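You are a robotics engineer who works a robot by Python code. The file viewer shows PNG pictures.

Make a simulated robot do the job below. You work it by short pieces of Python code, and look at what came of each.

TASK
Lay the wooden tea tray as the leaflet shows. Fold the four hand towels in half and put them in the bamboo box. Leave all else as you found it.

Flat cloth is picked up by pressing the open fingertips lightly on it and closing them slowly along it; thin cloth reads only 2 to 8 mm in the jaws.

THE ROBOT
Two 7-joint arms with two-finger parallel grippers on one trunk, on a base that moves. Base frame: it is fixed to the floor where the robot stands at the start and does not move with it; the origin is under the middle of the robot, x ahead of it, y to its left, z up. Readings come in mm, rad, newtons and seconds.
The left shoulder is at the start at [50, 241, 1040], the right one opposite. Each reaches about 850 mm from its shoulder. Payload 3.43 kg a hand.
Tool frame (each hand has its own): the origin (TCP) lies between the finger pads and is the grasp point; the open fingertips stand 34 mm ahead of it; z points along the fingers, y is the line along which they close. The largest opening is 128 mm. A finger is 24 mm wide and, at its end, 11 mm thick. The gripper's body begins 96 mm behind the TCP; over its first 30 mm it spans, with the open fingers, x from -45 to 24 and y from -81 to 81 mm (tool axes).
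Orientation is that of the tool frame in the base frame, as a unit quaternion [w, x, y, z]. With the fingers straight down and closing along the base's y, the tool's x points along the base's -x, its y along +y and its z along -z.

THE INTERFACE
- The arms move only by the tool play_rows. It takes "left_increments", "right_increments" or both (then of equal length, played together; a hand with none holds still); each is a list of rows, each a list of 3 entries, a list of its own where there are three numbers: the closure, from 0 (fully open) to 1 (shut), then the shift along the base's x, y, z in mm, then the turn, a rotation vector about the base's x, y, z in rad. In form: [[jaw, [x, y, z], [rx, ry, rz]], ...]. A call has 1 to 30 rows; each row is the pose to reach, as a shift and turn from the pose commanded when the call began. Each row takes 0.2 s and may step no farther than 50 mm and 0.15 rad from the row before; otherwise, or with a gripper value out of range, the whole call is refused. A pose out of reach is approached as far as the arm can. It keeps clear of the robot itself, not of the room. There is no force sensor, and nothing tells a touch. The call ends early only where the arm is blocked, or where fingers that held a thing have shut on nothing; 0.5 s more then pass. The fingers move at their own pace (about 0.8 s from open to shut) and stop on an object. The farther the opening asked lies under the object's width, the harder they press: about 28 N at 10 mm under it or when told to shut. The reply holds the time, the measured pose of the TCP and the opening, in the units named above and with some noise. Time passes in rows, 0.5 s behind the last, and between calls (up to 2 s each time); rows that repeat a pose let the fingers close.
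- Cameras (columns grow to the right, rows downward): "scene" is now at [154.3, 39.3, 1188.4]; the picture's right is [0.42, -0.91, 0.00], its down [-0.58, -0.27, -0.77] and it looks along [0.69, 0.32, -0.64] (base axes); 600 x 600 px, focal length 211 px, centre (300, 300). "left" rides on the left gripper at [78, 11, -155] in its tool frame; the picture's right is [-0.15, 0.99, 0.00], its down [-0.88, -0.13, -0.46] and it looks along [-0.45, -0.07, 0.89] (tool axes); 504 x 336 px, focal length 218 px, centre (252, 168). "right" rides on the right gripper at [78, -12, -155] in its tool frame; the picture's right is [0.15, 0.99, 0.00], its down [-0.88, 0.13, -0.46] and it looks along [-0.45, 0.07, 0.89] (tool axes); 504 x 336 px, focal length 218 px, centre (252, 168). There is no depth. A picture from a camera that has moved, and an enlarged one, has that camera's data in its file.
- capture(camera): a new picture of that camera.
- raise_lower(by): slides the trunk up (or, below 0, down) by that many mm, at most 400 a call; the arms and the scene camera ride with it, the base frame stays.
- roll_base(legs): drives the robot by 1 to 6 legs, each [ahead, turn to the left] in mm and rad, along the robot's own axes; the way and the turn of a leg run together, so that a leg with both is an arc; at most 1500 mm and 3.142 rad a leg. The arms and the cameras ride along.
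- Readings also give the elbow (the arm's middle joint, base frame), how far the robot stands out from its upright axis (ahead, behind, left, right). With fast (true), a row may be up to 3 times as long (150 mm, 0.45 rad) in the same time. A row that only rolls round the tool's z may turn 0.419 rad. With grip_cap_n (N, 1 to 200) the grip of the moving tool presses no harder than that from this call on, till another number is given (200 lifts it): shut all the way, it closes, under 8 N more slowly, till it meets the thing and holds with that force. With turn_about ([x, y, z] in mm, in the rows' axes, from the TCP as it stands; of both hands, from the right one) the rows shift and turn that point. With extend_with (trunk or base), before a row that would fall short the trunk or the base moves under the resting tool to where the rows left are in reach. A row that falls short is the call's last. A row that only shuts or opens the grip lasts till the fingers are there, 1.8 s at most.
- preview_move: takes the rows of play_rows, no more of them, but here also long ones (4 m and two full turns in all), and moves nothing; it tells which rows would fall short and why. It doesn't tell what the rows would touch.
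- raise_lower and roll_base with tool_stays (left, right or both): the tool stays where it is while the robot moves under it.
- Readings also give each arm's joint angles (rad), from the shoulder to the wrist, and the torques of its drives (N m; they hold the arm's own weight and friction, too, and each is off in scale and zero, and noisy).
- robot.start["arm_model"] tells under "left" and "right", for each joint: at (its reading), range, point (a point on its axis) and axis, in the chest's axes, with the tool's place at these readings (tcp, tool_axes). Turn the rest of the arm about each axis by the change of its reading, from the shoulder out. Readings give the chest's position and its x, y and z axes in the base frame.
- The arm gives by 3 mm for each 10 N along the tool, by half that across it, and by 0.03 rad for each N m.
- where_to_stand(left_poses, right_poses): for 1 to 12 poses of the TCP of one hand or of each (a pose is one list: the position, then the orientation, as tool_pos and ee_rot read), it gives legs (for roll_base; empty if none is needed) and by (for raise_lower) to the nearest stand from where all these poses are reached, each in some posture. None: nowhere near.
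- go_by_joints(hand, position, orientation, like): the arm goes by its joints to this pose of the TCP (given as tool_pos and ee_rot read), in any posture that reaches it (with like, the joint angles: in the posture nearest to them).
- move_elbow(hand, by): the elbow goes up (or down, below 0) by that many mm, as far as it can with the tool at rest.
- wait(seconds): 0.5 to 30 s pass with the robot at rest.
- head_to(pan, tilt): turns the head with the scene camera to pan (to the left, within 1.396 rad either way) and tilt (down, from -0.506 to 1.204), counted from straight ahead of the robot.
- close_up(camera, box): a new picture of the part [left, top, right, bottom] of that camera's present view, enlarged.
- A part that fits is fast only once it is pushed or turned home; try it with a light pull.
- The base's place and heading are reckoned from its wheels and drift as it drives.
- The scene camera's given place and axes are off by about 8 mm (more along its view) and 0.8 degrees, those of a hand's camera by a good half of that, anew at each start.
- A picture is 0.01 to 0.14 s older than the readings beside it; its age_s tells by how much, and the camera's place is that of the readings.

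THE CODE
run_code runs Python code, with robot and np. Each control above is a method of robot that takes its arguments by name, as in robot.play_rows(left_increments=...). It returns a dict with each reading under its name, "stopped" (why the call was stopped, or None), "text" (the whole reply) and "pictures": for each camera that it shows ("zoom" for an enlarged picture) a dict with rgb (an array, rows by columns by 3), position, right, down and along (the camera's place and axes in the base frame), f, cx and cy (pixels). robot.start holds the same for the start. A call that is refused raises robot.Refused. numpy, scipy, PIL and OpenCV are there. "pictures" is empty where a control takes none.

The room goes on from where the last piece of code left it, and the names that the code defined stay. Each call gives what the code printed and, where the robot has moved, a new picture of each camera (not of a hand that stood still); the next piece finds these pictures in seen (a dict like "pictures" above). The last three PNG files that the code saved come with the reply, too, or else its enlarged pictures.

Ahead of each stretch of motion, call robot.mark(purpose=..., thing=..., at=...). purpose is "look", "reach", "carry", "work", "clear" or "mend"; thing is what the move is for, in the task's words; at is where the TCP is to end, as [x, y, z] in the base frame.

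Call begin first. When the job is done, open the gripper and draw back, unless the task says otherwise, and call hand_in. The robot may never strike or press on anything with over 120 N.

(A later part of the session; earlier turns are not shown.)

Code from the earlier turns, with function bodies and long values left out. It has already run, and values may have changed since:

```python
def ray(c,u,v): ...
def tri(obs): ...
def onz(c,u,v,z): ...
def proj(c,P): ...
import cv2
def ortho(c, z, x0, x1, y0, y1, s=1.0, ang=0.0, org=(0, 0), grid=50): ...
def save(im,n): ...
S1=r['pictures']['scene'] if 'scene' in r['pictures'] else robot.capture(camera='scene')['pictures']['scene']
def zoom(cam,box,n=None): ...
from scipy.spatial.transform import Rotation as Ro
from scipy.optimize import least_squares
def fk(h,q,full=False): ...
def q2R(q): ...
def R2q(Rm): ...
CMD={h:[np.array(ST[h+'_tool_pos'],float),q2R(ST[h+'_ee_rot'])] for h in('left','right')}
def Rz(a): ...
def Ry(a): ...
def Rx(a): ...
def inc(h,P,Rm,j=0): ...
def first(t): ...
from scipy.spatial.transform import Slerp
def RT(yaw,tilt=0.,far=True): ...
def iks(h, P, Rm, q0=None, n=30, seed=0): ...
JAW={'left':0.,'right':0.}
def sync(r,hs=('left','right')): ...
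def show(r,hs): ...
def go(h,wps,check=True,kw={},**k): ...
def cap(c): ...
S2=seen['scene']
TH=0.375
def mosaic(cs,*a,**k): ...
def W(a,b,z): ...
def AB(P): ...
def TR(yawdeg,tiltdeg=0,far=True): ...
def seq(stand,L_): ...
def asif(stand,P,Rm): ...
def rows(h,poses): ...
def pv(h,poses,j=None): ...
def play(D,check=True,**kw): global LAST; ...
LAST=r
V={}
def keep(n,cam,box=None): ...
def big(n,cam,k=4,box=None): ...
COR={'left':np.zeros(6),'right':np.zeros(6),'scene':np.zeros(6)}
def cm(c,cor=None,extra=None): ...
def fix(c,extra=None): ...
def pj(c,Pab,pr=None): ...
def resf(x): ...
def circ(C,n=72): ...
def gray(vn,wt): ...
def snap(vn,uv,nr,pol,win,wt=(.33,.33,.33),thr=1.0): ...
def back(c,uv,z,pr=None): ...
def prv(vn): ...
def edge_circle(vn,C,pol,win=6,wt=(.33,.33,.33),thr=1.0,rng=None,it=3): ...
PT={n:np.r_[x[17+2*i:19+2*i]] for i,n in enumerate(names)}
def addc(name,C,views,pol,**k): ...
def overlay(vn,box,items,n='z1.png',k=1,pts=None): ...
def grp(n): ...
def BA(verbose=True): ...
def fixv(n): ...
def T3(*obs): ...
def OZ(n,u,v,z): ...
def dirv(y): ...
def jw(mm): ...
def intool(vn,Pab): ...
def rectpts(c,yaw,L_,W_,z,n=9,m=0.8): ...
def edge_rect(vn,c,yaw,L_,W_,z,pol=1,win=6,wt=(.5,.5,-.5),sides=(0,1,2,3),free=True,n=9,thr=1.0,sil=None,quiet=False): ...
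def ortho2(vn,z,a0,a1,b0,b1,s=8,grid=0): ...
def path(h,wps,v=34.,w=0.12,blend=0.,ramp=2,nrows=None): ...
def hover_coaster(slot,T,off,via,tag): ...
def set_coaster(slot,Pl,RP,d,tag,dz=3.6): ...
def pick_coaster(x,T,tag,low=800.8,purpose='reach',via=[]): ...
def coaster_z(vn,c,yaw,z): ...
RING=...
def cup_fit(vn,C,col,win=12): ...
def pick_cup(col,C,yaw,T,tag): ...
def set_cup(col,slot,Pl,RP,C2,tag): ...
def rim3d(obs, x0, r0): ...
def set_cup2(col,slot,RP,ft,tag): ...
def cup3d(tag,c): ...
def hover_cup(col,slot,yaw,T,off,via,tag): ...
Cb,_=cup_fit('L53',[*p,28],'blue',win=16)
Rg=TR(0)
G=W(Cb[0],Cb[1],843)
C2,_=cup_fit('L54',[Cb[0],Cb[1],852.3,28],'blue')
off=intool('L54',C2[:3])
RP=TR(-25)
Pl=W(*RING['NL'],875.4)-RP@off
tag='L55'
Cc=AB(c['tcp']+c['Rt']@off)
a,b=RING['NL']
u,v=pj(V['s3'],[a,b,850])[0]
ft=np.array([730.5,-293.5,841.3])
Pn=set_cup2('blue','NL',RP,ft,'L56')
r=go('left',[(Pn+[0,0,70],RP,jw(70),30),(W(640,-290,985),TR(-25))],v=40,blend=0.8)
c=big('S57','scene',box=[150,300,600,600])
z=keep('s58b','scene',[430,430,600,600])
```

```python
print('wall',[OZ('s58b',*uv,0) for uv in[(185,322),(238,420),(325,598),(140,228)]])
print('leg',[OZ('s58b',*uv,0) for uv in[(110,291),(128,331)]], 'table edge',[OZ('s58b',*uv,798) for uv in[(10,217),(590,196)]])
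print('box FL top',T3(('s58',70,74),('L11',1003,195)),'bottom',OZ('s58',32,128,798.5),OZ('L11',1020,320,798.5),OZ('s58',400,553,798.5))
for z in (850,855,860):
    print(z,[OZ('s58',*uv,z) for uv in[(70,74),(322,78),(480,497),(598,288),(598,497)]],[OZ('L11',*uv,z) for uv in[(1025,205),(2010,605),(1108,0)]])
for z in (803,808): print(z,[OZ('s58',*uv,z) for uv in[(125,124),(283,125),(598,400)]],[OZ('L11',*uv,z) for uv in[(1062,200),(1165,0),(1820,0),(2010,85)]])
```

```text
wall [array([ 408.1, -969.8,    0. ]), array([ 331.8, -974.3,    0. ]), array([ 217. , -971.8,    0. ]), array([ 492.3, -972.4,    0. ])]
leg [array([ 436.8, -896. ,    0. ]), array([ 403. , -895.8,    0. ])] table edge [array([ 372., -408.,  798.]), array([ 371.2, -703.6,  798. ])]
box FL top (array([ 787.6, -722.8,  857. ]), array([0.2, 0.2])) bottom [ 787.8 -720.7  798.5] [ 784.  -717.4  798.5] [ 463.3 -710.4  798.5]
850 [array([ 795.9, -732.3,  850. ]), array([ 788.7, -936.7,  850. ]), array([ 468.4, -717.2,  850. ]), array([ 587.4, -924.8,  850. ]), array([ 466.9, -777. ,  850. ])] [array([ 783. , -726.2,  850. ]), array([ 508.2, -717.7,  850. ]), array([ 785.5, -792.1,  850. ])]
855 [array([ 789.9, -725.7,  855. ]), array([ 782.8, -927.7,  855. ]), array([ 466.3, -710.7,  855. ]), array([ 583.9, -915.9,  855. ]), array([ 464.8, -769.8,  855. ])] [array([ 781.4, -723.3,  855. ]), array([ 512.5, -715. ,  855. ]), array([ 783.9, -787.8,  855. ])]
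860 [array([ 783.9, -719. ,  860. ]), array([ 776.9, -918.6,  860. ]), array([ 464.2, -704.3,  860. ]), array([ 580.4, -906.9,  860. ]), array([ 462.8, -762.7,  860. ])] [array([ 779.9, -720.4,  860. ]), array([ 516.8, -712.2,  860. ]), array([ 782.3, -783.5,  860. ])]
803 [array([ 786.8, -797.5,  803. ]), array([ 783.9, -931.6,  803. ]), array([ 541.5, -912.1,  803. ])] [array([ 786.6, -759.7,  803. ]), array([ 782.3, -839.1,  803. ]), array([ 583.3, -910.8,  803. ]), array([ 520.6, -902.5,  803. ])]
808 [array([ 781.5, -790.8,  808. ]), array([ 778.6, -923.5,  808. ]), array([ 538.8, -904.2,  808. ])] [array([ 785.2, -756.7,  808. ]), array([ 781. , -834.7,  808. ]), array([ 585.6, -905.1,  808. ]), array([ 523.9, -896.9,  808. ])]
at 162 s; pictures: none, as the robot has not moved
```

```python
def base(r=None):
    r=r or LAST;x,y,h=r['robot x, y, heading'];p=AB([x,y,0]);return np.array([p[0],p[1],np.degrees(h-TH)])
def as_now(stand,P,Rm):
    # a pose meant for 'stand', moved to where it lies relative to the robot as it stands now
    b=base();Rb=Rz(np.radians(b[2]-stand[2]))
    return W(b[0],b[1],0)+Rb@(np.array(P)-W(stand[0],stand[1],0)),Rb@Rm
def pair(c,ang,z,sep=210,tl=0,tr=0):
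    # c: middle (a,b); ang: direction from the right hand to the left hand, table frame
    u=dirv(ang);c=np.array(c[:2],float)
    return {'left':(W(*(c+u*sep/2),z),TR(ang,tl)),'right':(W(*(c-u*sep/2),z),TR(ang,tr))}
def pv2(seq):
    a={h+'_increments':rows(h,[(*as_now(st,*p[h]),JAW[h]) for st,p in seq]) for h in('left','right')}
    return robot.preview_move(**a)['text'][:420]
print(base())
print('leaflet',T3(('s3',398,223),('S0',466,175)),T3(('s3',525,224),('S2',341.5,173.7)),OZ('s3',514,316,798))
b0=base();SW=(b0[0],b0[1],30);X=(158,-460)
cur={'left':CMD['left'],'right':CMD['right']}
mid={'left':(W(660,-330,1000),TR(-10)),'right':(W(300,-520,1010),TR(65,-15))}
st0=[(b0,mid),(SW,pair((521,255),90,1000))]
print('white',pv2(st0+[(SW,pair((521,255),90,836)),(SW,pair((500,200),90,985))]))
for nm,st,c,ang in(('pink',(*X,35),(521,-14),90),('orange',(*X,5),(521,-288),90),('purple',(*X,-35),(521,-560),0),('purple60',(*X,-60),(521,-560),0)):
    print(nm,pv2(st0+[(st,pair(c,ang,930)),(st,pair(c,ang,836)),(st,pair(c,ang,985))]))
for st in((*X,-60),(158,-480,-57),(158,-500,-55)):
    print('box',st,pv2(st0+[(st,pair((612,-640),0,985,205)),(st,pair((612,-720),-2,910,205)),(st,pair((612,-860),-2,850,205)),(st,pair((612,-865),-2,930,205))]))
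```

```text
[ 155.85960881 -111.86054864  -50.07651129]
leaflet (array([ 960.2, -505.9, 1064.9]), array([0.1, 0.1])) (array([ 958.5, -920.6, 1065.1]), array([1.9, 1.9])) [ 812.9 -935.   798. ]
white every row is in reach
pink every row is in reach
orange every row is in reach
purple right hand would fall short: row 4 (row 4: the arm would meet the robot's body; short by 68.0 mm and 0.0 rad; another posture of the arm reaches the last pose; with extend_with the robot looks for a place from which the rows are in reach)
purple60 right hand would fall short: row 3, 4, 5 (row 3: the arm would meet the robot's body; short by 144.0 mm and 0.0 rad; no clear posture reaches the last pose from here; it does with the tool turned by [0.227, 0.14, 0.0] rad about the base axes; with extend_with the robot looks for a place from which the rows are in reach)
box (158, -460, -60) right hand would fall short: row 3, 4, 5 (row 3: the arm would meet the robot's body; short by 124.0 mm and 0.0 rad; another posture of the arm reaches the last pose; with extend_with the robot looks for a place from which the rows are in reach)
box (158, -480, -57) right hand would fall short: row 3, 4 (row 3: the arm would meet the robot's body; short by 119.0 mm and 0.035 rad; another posture of the arm reaches the last pose; with extend_with the robot looks for a place from which the rows are in reach)
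box (158, -500, -55) right hand would fall short: row 3, 4 (row 3: the arm would meet the robot's body; short by 122.0 mm and 0.052 rad; another posture of the arm reaches the last pose; with extend_with the robot looks for a place from which the rows are in reach)
at 162 s; pictures: scene
```

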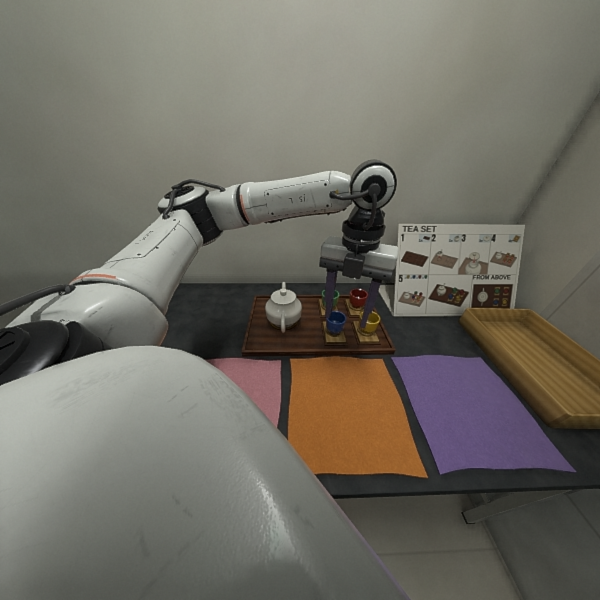

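```python
def rf(x,y,z,yaw,tilt=0):
    b=base();p=b[:2]+x*dirv(b[2])+y*dirv(b[2]+90);return W(*p,z),TR(b[2]+yaw,tilt)
for z in (960,850):
  for tilt in (0,15):
    out=[]
    for x in (280,330,380,430,480,530):
        ys=list(range(-40,320,20))
        f=first(pv('right',[mid['right'],rf(x,-80,z,57,tilt)]+[rf(x,y,z,57,tilt) for y in ys]))
        out.append((x,None if not f else (ys[max(0,f[0]-3)]-round(f[2]),f[1][:18])))
    print(z,tilt,out)
```

```text
960 0 [(280, (109, 'the arm would meet')), (330, (103, 'the arm would meet')), (380, (114, 'the arm would meet')), (430, (112, 'the arm would meet')), (480, (104, 'the arm would meet')), (530, (82, 'the arm would meet'))]
960 15 [(280, (160, 'the arm would meet')), (330, (161, 'the arm would meet')), (380, (170, 'the arm would meet')), (430, (175, 'the arm would meet')), (480, (170, 'the arm would meet')), (530, (151, 'the arm would meet'))]
850 0 [(280, (100, 'the arm would meet')), (330, (124, 'the arm would meet')), (380, (140, 'the arm would meet')), (430, (132, 'the arm would meet')), (480, (120, 'the arm would meet')), (530, (90, 'the arm would meet'))]
850 15 [(280, (172, 'the arm would meet')), (330, (191, 'the arm would meet')), (380, (201, 'the arm would meet')), (430, (191, 'the arm would meet')), (480, (182, 'the arm would meet')), (530, (160, 'the arm would meet'))]
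at 162 s; pictures: scene
```

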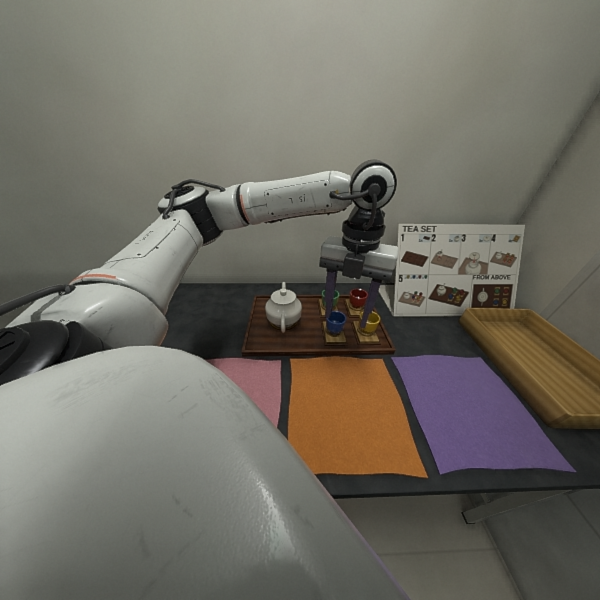

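```python
TL=13
def pair(c,ang,z,sep=210,t=TL):
    # z: height of the fingertips' lowest corner; c: middle between the fingertips
    u=dirv(ang);c=np.array(c[:2],float);tt=np.radians(t);zz=z+12*np.sin(tt)+34*np.cos(tt);bk=34*np.sin(tt)
    return {'left':(W(*(c+u*(sep/2-bk)),zz),TR(ang,t)),'right':(W(*(c-u*(sep/2+bk)),zz),TR(ang,t))}
X=(158,-425)
st0=[(b0,mid),(SW,pair((521,255),90,960))]
print('white',pv2(st0+[(SW,pair((521,255),90,802)),(SW,pair((500,200),90,950))]))
for nm,st,c,ang in(('pink',(*X,30),(521,-14),90),('orange',(*X,5),(521,-288),90),('purple',(*X,-25),(521,-560),0),('purple',(*X,-18),(521,-560),0),('purple b',(*X,-15),(521,-560),90)):
    print(nm,pv2(st0+[(st,pair(c,ang,900)),(st,pair(c,ang,802)),(st,pair(c,ang,950))]))
for st in((*X,-58),(*X,-55),(158,-440,-55)):
    print('box',st,pv2(st0+[(st,pair((612,-688),-2,975,205)),(st,pair((612,-688),-2,912,205)),(st,pair((612,-790),-2,870,205)),(st,pair((612,-852),-2,812,205)),(st,pair((612,-865),-2,900,205))]))
```

```text
white every row is in reach
pink every row is in reach
orange every row is in reach
purple right hand would fall short: row 4 (row 4: the arm would meet the robot's body; short by 31.0 mm and 0.0 rad; another posture of the arm reaches the last pose; with extend_with the robot looks for a place from which the rows are in reach)
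purple every row is in reach
purple b every row is in reach
box (158, -425, -58) every row is in reach
box (158, -425, -55) every row is in reach
box (158, -440, -55) every row is in reach
at 162 s; pictures: scene
```

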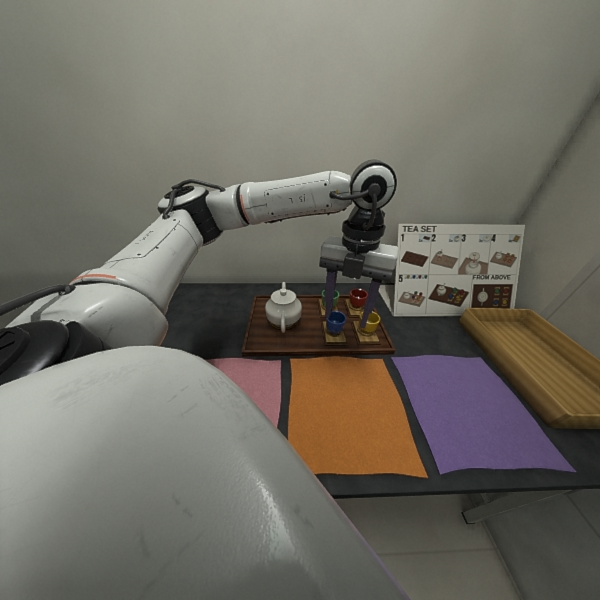

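```python
def path2(wps,v=34.,w=0.12,blend=0.,ramp=2):
    # wps: list of (pairdict, jaw or None[, speed]); both hands on one clock
    hs=('left','right');K={h:[(CMD[h][0],CMD[h][1],JAW[h])] for h in hs};T=[0.]
    for p in wps:
        vv=p[2] if len(p)>2 else v;dt=1e-3
        for h in hs:
            a=K[h][-1];b=(np.array(p[0][h][0],float),p[0][h][1],a[2] if p[1] is None else p[1]);K[h].append(b)
            dt=max(dt,np.linalg.norm(b[0]-a[0])/vv,Ro.from_matrix(b[1]@a[1].T).magnitude()/w)
        T.append(T[-1]+dt)
    T=np.array(T);tot=T[-1];rp=min(ramp,int(tot/1.2));n=max(1,int(np.ceil(tot+rp)));sp=np.ones(n)
    for i in range(rp): sp[i]=sp[-1-i]=(i+1)/(rp+1)
    ts=np.minimum(np.cumsum(sp)/sp.sum()*tot,tot);D={}
    for h in hs:
        sl=Slerp(T,Ro.from_matrix([k[1] for k in K[h]]));PP=np.array([k[0] for k in K[h]]);JJ=np.array([k[2] for k in K[h]]);D[h]=[]
        for t in ts:
            b=min(blend,t,tot-t);tt=np.linspace(t-b,t+b,9)
            D[h].append((np.array([np.interp(tt,T,PP[:,k]).mean() for k in range(3)]),sl(t).as_matrix(),float(np.interp(t,T,JJ))))
    return D
def go2(wps,kw={},**k): return play(path2(wps,**k),**kw)
def turn(legs):
    global LAST
    b=base();r=robot.roll_base(legs=legs);LAST=r
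    if r['stopped']: print('STOP',r['text'])
    sync(r);print('t',r['t'],'base',base().round(1),'out',r['stands out'],'open',r['left_opening'],r['right_opening'],[AB(r[h+'_elbow']).round() for h in('left','right')]);return r
pw=pair((521,255),90,955);pn={h:as_now(SW,*pw[h]) for h in pw}
robot.mark(purpose='reach',thing='white hand towel',at=list(pair((521,255),90,802)['left'][0]))
r=go2([(mid,jw(60)),(pn,jw(48))],v=42,w=0.14,blend=1.5,kw=dict(grip_cap_n=200))
b=base()
for h in('left','right'):
    e=AB(r[h+'_elbow']);e2=b[:2]+Rz(np.radians(30-b[2]))[:2,:2]@(e[:2]-b[:2]);print(h,'elbow after the turn',e2.round(),e[2])
```

```text
t 166.9 stopped None base [185.9, -47.0, -0.499] chest [185.3, -48.2, 1120.5]
  left [772.3, -117.2, 990.7] err [-0.2 -0.5 -0.1] rerr [0.004 0.001 0.003] open 48.0 q [1.819, 0.569, -1.63, 1.433, -1.592, 1.752, 1.892] elbow [649.0, 143.0, 1186.0]
  right [593.3, -226.3, 990.9] err [ 0.  -0.1  0.1] rerr [ 0.001 -0.002  0.   ] open 49.1 q [2.363, 0.068, -2.208, 1.63, -0.724, 0.908, 0.044] elbow [308.0, -398.0, 1333.0]
left elbow after the turn [235. 382.] 1186.0
right elbow after the turn [ 519. -191.] 1333.0
at 167 s; pictures: scene, right, left
```

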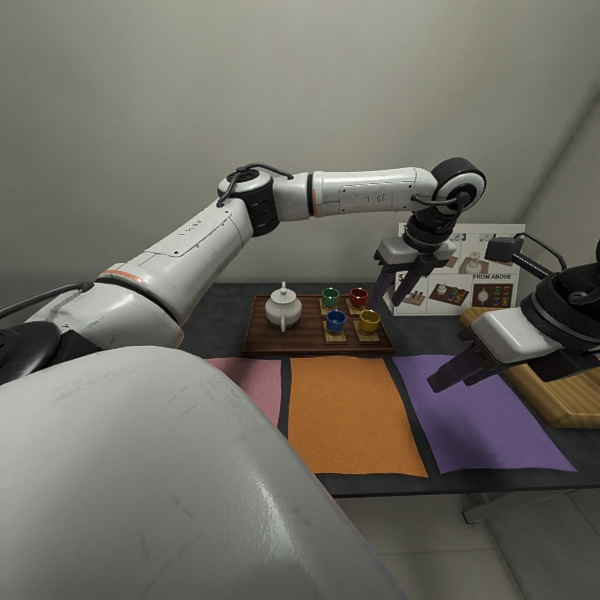

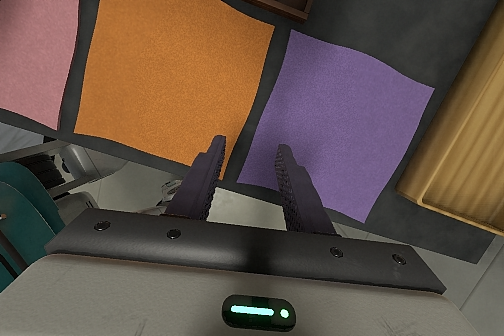

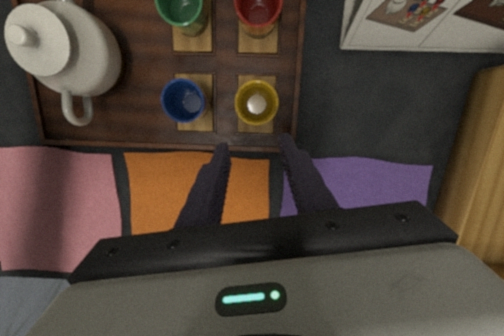

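```python
c=big('R60','right');save(c['rgb'][:1008],'b1.png')
c=big('L60','left');save(c['rgb'][:1008],'b2.png')
```

```text
at 167 s; pictures: none, as the robot has not moved
```

View /workdir/runs/start0/b1.png

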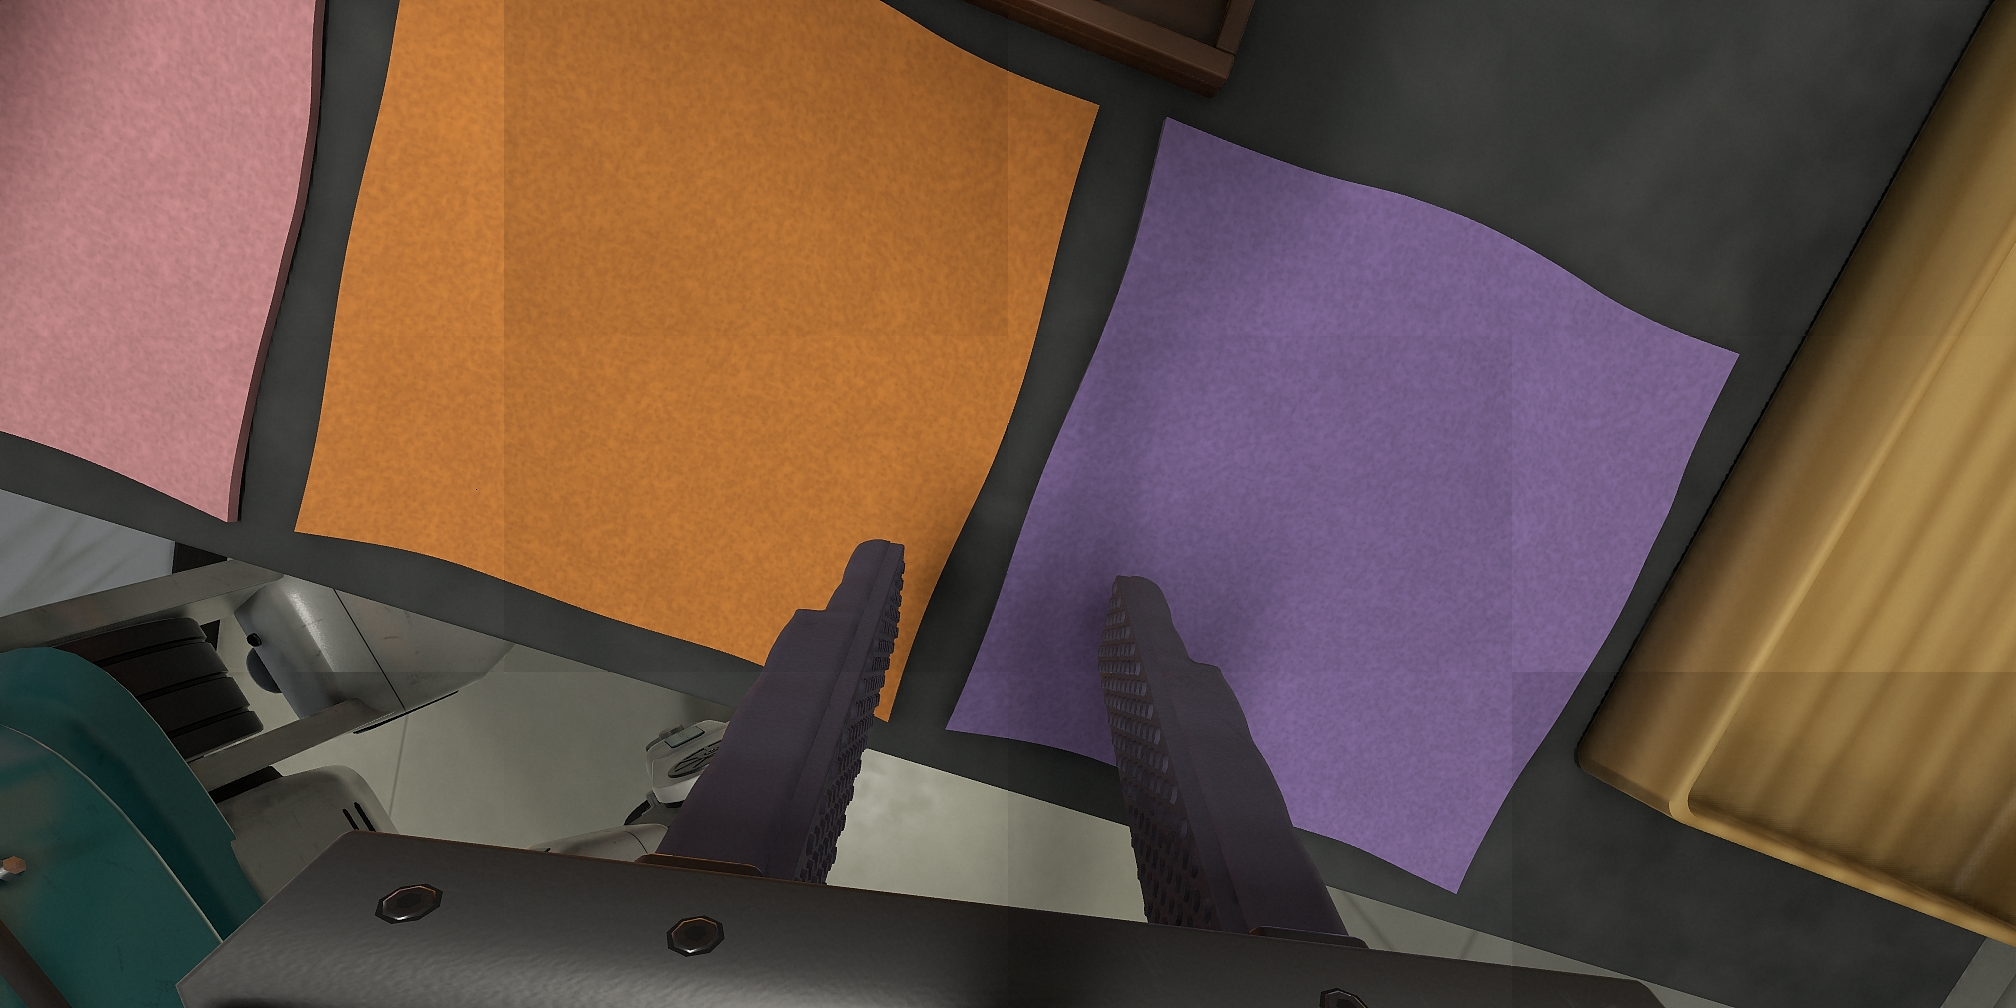

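View /workdir/runs/start0/b2.png

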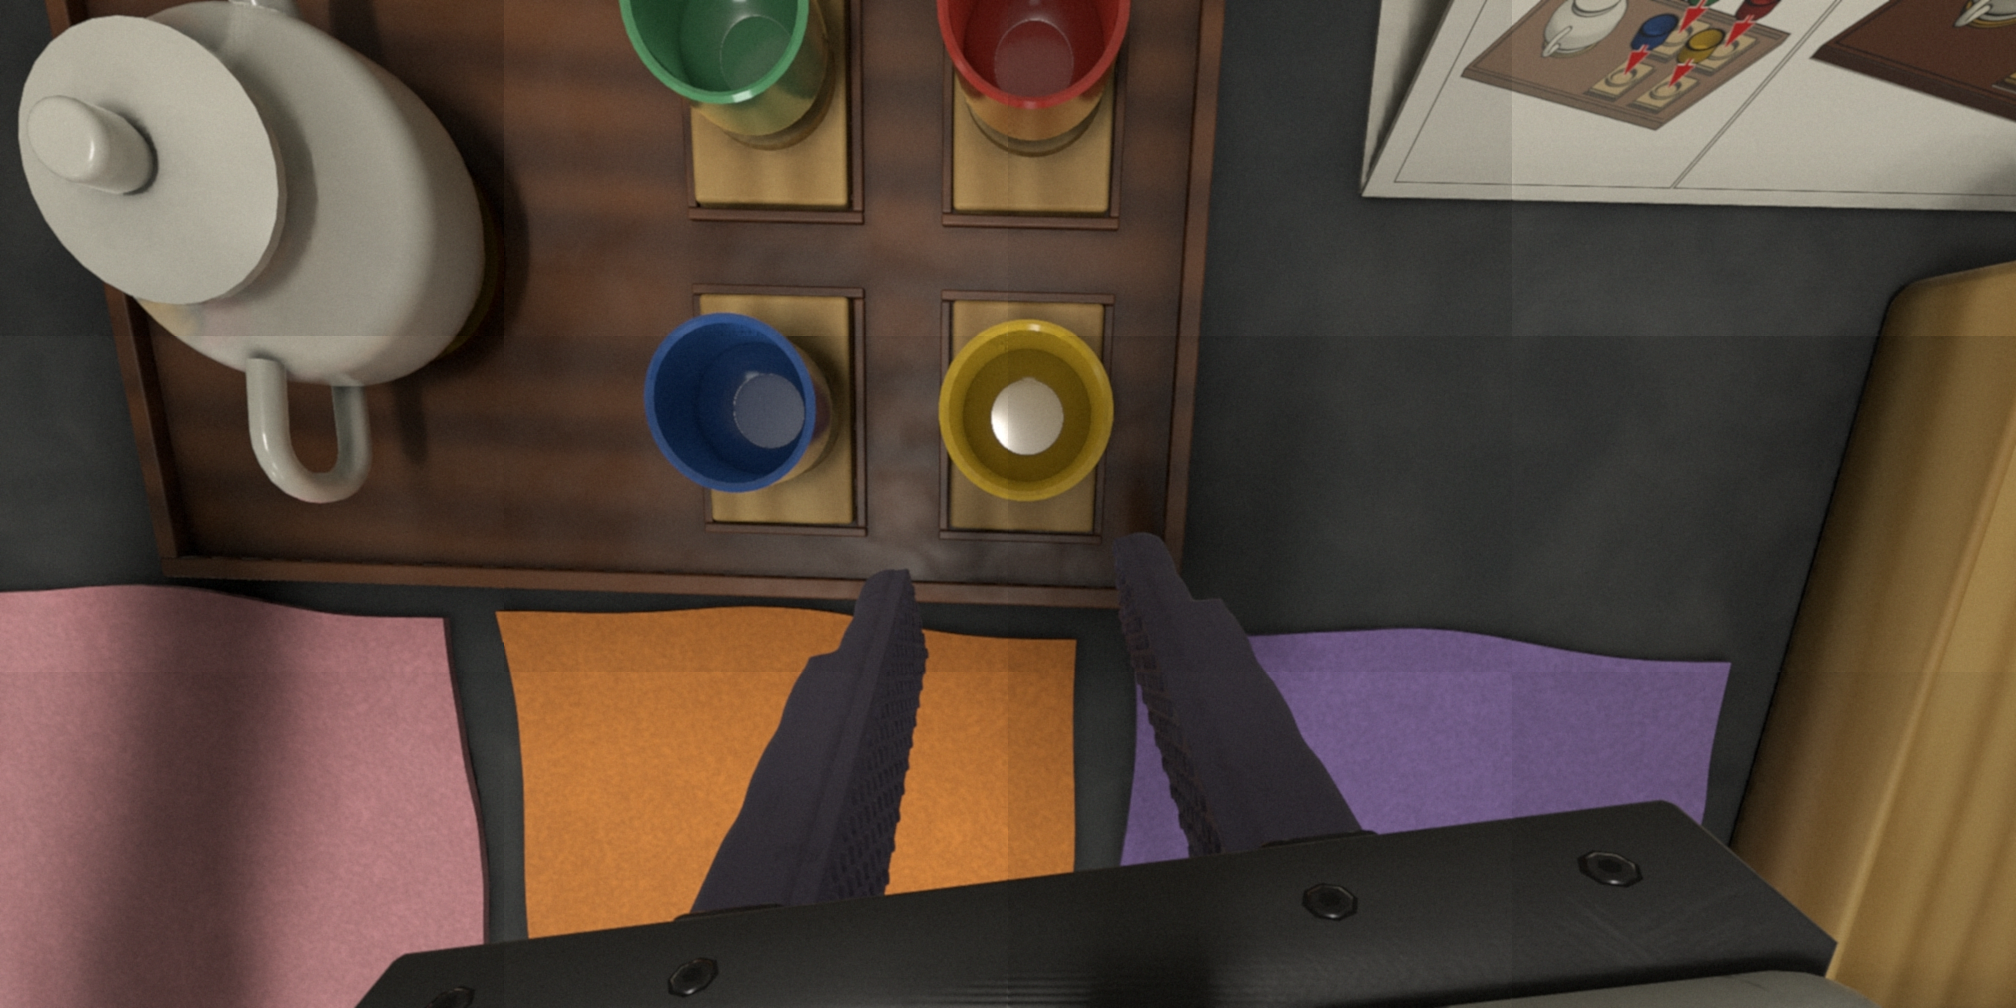

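```python
Pw=np.array([[*PT['oFR'],803.3],[647.1,-439.3,803.3],[*PT['vFR'],803.3],[390,-682.9,803.3],[394.3,-431.4,803.3],[390.7,-407.1,803.3],[*PT['tNR'],817.5]])
Uw=np.array([(1099,105),(1167,117),(1739,354),(1458,893),(946,729),(888,722),(1227,78)],float)
c=V['R60'];F=np.array([AB(c['tcp']+c['Rt']@np.array(p)) for p in[(10.5,-24.9,34),(10.5,24.9,34),(-10.5,24.9,34)]]);UF=np.array([(904,545),(1117,577),(1098,655)])
s=least_squares(lambda x:np.r_[((pj(c,Pw,cm(c,x))-Uw)/2.5).ravel(),((pj(c,F,cm(c,x))-UF)/2.5).ravel(),x/np.r_[3,3,5,[.005]*3]],np.zeros(6),x_scale=np.r_[1,1,1,[.002]*3])
COR['right']=s.x;print(s.x.round(4),s.fun.round(1))
print('orange NL',OZ('R60',295,531,803.3),'pink NR',OZ('R60',228,520,803.3),'box near-left top',T3(('R60',1678,812),('s58',480,497)))
robot.mark(purpose='reach',thing='white hand towel',at=list(pair((521,255),90,802)['left'][0]))
r=turn([[0,np.radians(30-base()[2])]])
r=robot.head_to(pan=0.2,tilt=0.8);LAST=r
big('S61','scene',box=[0,150,450,450]);big('L61','left');big('R61','right')
save(np.hstack([ortho2(v,803.3,360,690,80,480,1.3,50) for v in('S61','L61')]),'z1.png')
save(ortho2('R61',803.3,360,690,80,480,1.3,50),'z2.png')
```

```text
[ 9.6600e-01  1.3768e+00 -5.5325e+00  6.1000e-03  4.0000e-04 -3.9000e-03] [-0.8 -0.4  1.  -0.9 -0.8  0.3  1.   0.7 -0.2 -0.3  0.4 -1.1 -0.8 -0.2
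  0.7  0.8 -0.6  0.1  0.1  0.5  0.3  0.5 -1.1  1.2  0.1 -0.8]
orange NL [ 393.8 -159.1  803.3] pink NR [ 390.  -133.8  803.3] box near-left top (array([ 465.4, -709.1,  856.8]), array([0.4, 0.4]))
t 170.7 base [ 157.3 -113.9   29.3] out [600.0, 280.0, 460.0, 310.0] open 48.0 49.1 [array([ 238.,  383., 1186.]), array([ 516., -193., 1333.])]
at 172 s; pictures: scene, right, left, z1.png, z2.png
```

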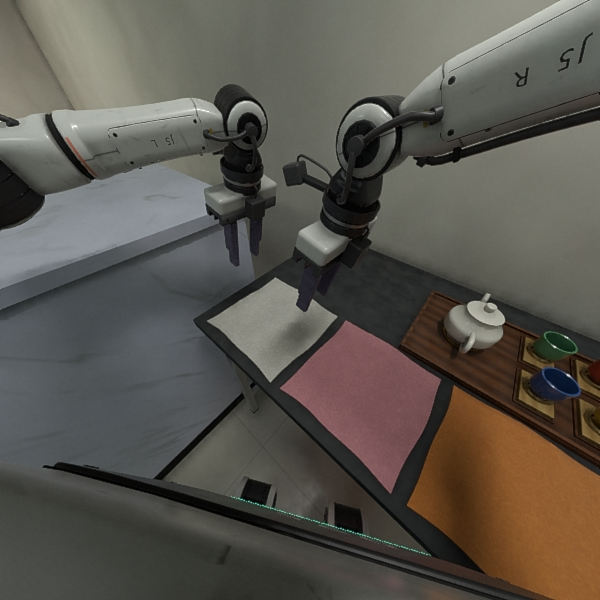

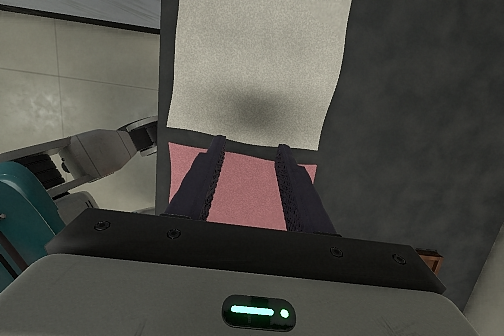

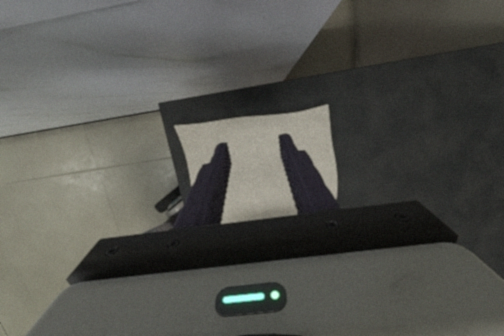

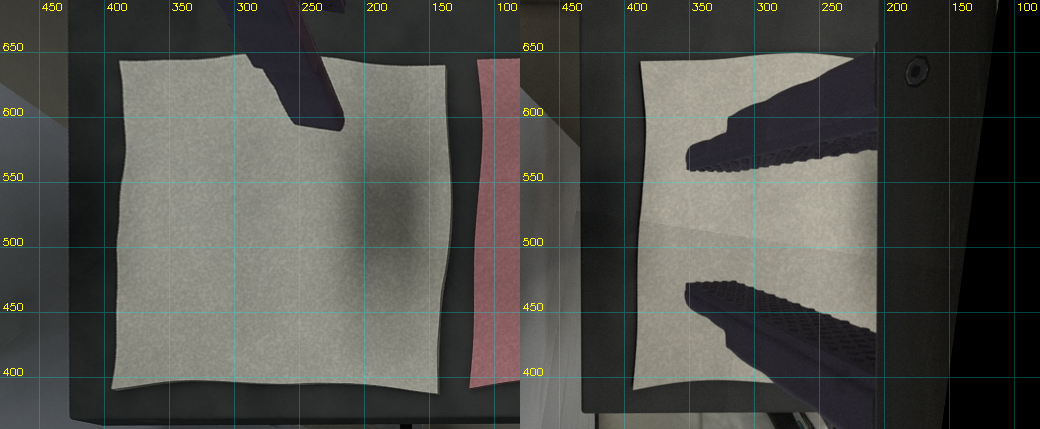

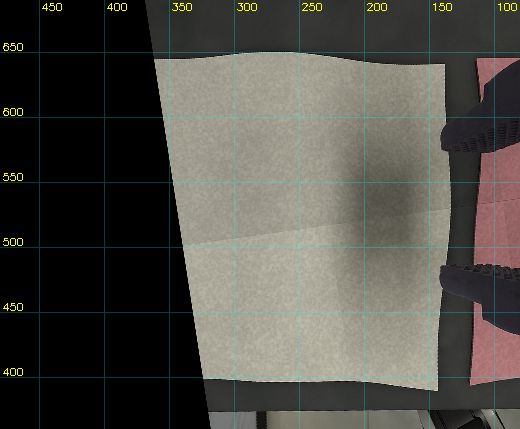

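```python
save(V['S61']['rgb'][600:1400,0:1300],'z1.png')
for z in (1020,1030,1040):
    print(z,OZ('S61',0,1150,z),OZ('S61',800,862,z),OZ('S0',100,204.3,z),OZ('S0',0,240.7,z))
z=keep('s61z','scene',[270,140,370,240]);c=V['R61']
P=np.array([AB(c['tcp']+c['Rt']@np.array([x,-12,z])) for x in(60,80,100,120) for z in(-140,-160,-180,-200)])
overlay('s61z',[0,0,600,600],[P],'z2.png');
```

```text
1020 [ 157.4  499.5 1020. ] [ 512.9  504.2 1020. ] [ 675.7  505.2 1020. ] [ 464.8  511.5 1020. ]
1030 [ 162.5  477.4 1030. ] [ 503.  482. 1030.] [ 644.2  473.4 1030. ] [ 446.   479.3 1030. ]
1040 [ 167.7  455.4 1040. ] [ 493.2  459.7 1040. ] [ 612.7  441.6 1040. ] [ 427.2  447.2 1040. ]
at 172 s; pictures: z1.png, z2.png
```

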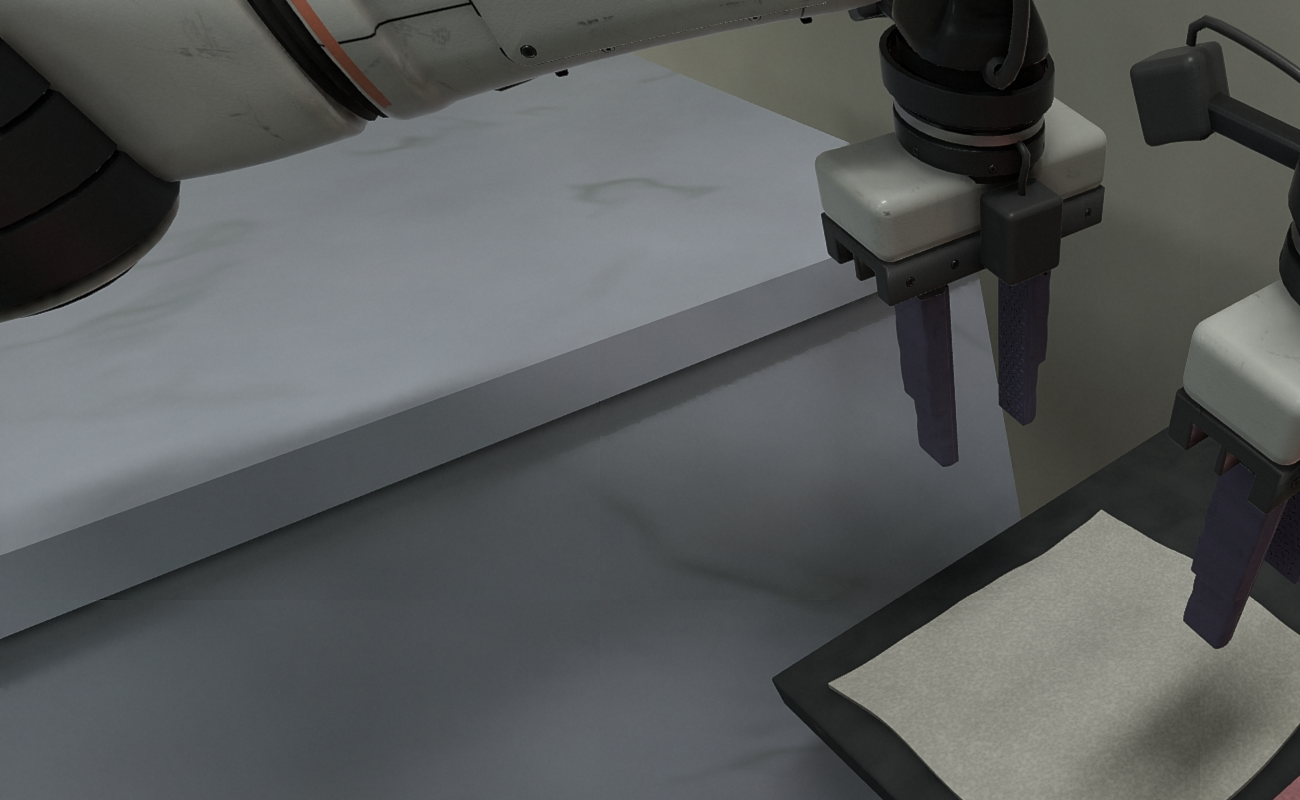

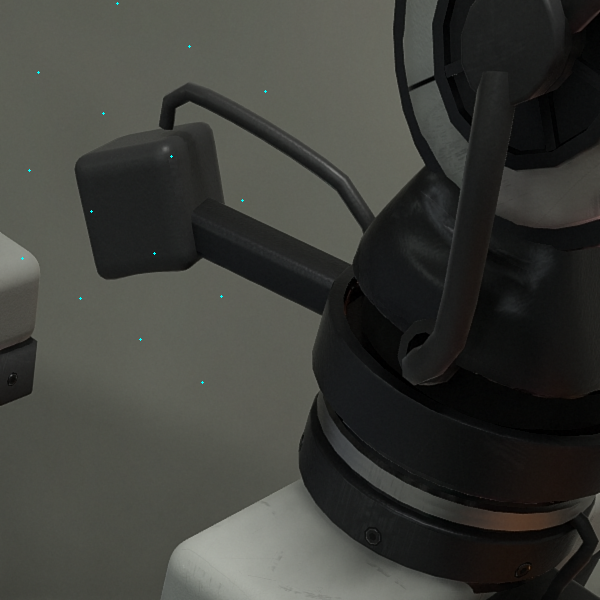

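```python
cw=(518,263);
r=go2([(pair(cw,90,830,212,4),jw(48)),(pair(cw,90,802.3,212,4),jw(48),10)],v=34,blend=0.7)
def looks(tag,box=None):
    for h,n in(('left','L'),('right','R')): big(n+tag,h,box=[126,84,378,252])
    save(np.hstack([V['L'+tag]['rgb'][380:900,720:1320],V['R'+tag]['rgb'][380:900,720:1320]]),'z1.png')
    if box is not None: save(keep('s'+tag,'scene',box)['rgb'],'z2.png')
looks('62',[195,250,355,410])
```

```text
t 174.8 stopped None base [188.1, -48.4, 0.887] chest [185.1, -48.7, 1121.4]
  left [347.9, 530.8, 838.7] err [ 0.2 -0.1  1.6] rerr [0.004 0.    0.001] open 48.0 q [1.538, 0.648, -1.67, 1.384, -1.646, 1.464, 1.81] elbow [63.0, 452.0, 1111.0]
  right [424.9, 333.8, 838.4] err [-0.5  0.2  1.3] rerr [-0.001  0.001 -0.001] open 45.6 q [1.969, -0.103, -2.239, 1.442, -1.002, 0.922, 0.175] elbow [549.0, 90.0, 1229.0]
at 175 s; pictures: scene, right, left, z1.png, z2.png
```

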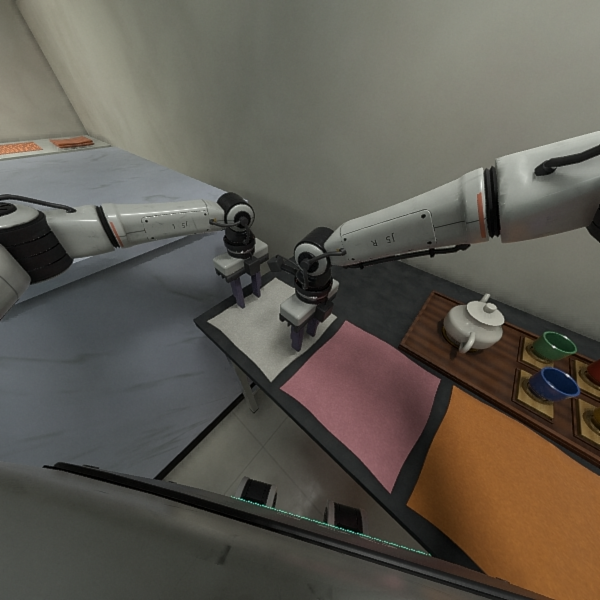

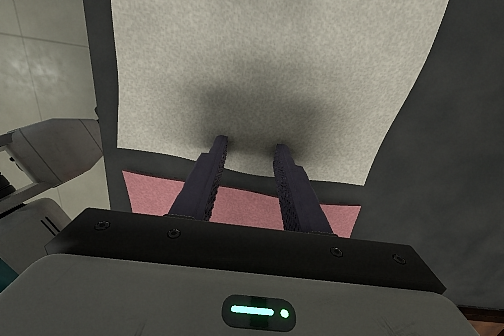

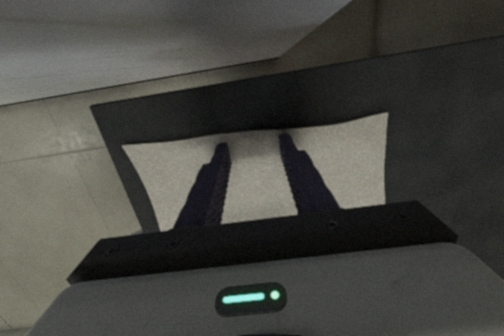

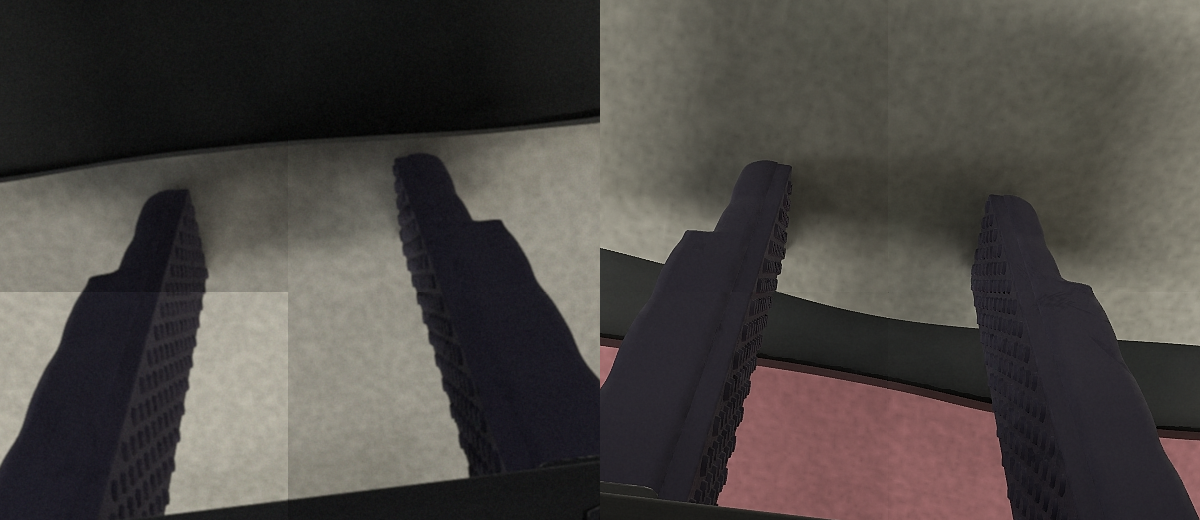

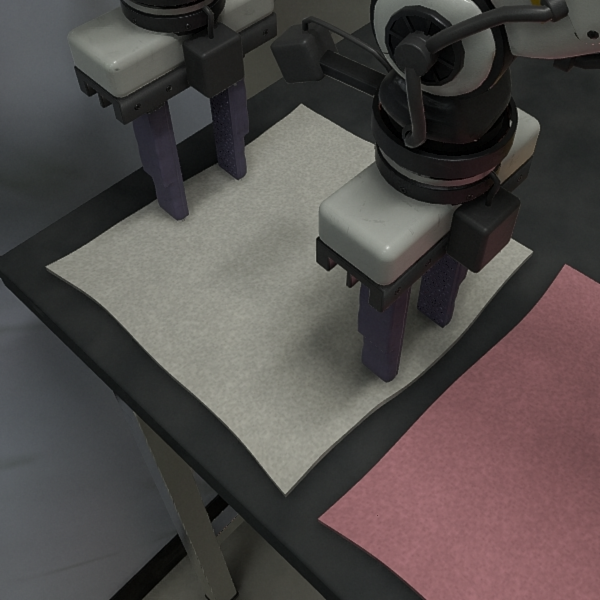

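```python
def pinch(ops=(41,34,27,20,13,0)):
    D={h:[(CMD[h][0],CMD[h][1],jw(o)) for o in ops] for h in('left','right')}
    return play(D,check=False)
robot.mark(purpose='work',thing='white hand towel',at=list(CMD['left'][0]))
r=pinch()
looks('63',[195,250,355,410])
```

```text
t 178.8 stopped None base [188.1, -48.4, 0.887] chest [185.3, -48.6, 1121.4]
  left [347.7, 530.5, 838.7] err [-0.  -0.4  1.6] rerr [-0.001 -0.006 -0.001] open 4.6 q [1.536, 0.654, -1.667, 1.389, -1.644, 1.461, 1.805] elbow [61.0, 452.0, 1110.0]
  right [425.0, 334.1, 838.4] err [-0.4  0.5  1.3] rerr [-0.003  0.002 -0.003] open 4.6 q [1.967, -0.105, -2.238, 1.438, -1.0, 0.927, 0.173] elbow [549.0, 90.0, 1228.0]
at 179 s; pictures: scene, right, left, z1.png, z2.png
```

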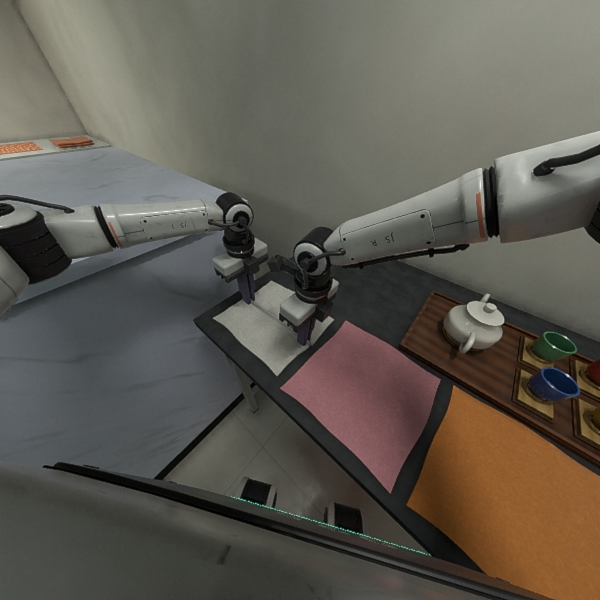

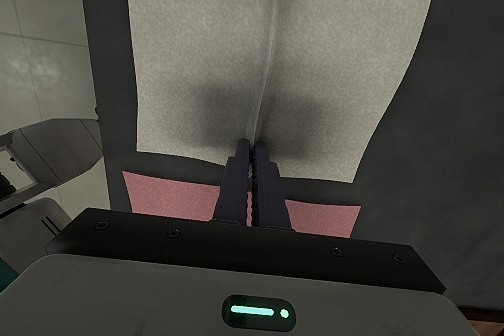

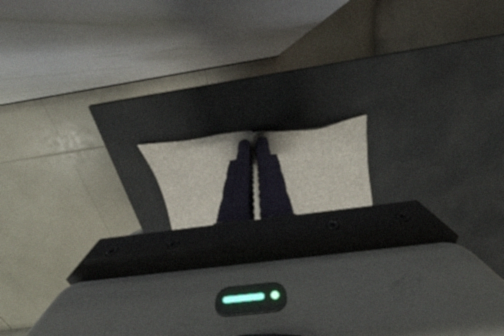

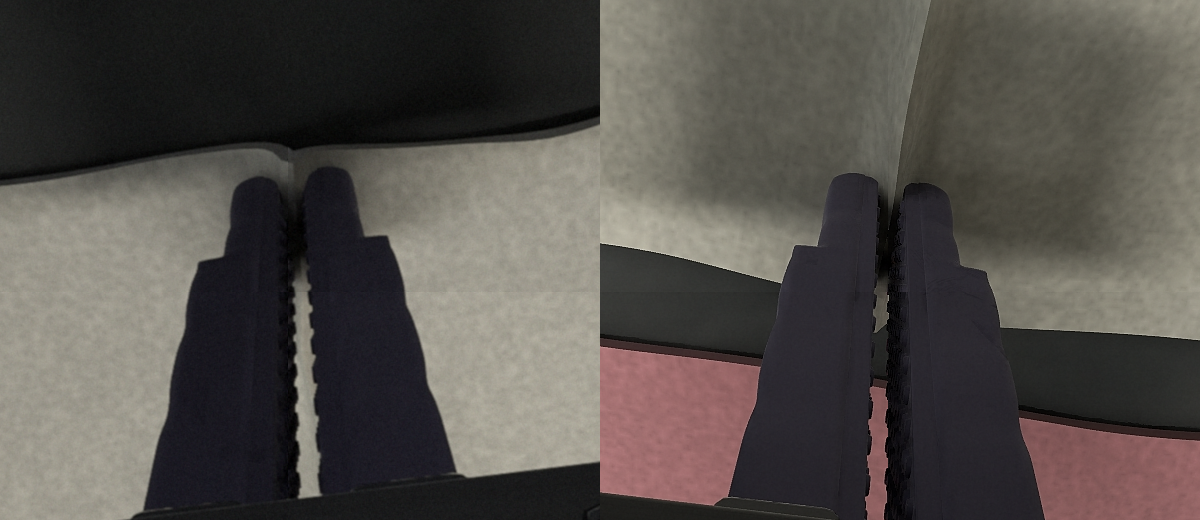

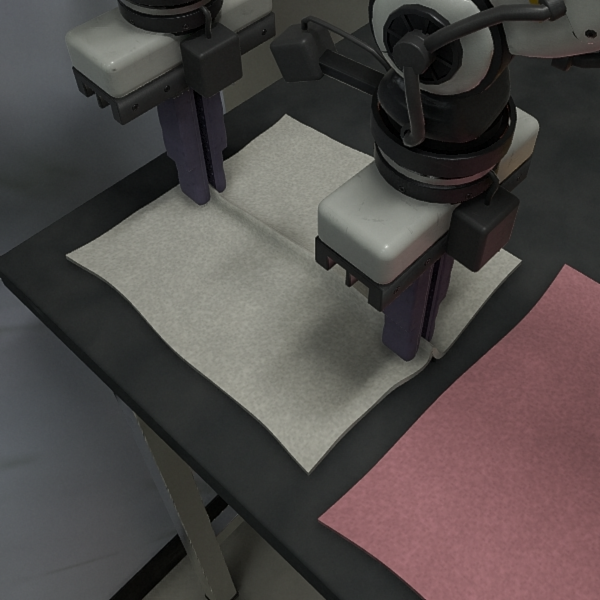

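```python
tg=pair((518,255),90,955,209,10)
robot.mark(purpose='work',thing='white hand towel',at=list(tg['left'][0]))
r=go2([(pair(cw,90,830,211,4),None,12),(tg,None,22)],blend=0.7)
looks('64',[170,190,370,390])
```

```text
t 181.5 stopped None base [188.1, -48.4, 0.887] chest [185.4, -48.1, 1119.7]
  left [352.1, 519.0, 990.3] err [-0.4  0.2 -0.3] rerr [-0.006 -0.001 -0.001] open 4.6 q [1.813, 0.604, -1.614, 1.422, -1.55, 1.745, 1.861] elbow [71.0, 445.0, 1183.0]
  right [429.2, 324.8, 991.1] err [0.2 0.5 0.5] rerr [-0.004  0.005  0.001] open 4.5 q [2.234, 0.087, -2.054, 1.552, -0.881, 1.086, 0.127] elbow [569.0, 25.0, 1303.0]
at 183 s; pictures: scene, right, left, z1.png, z2.png
```

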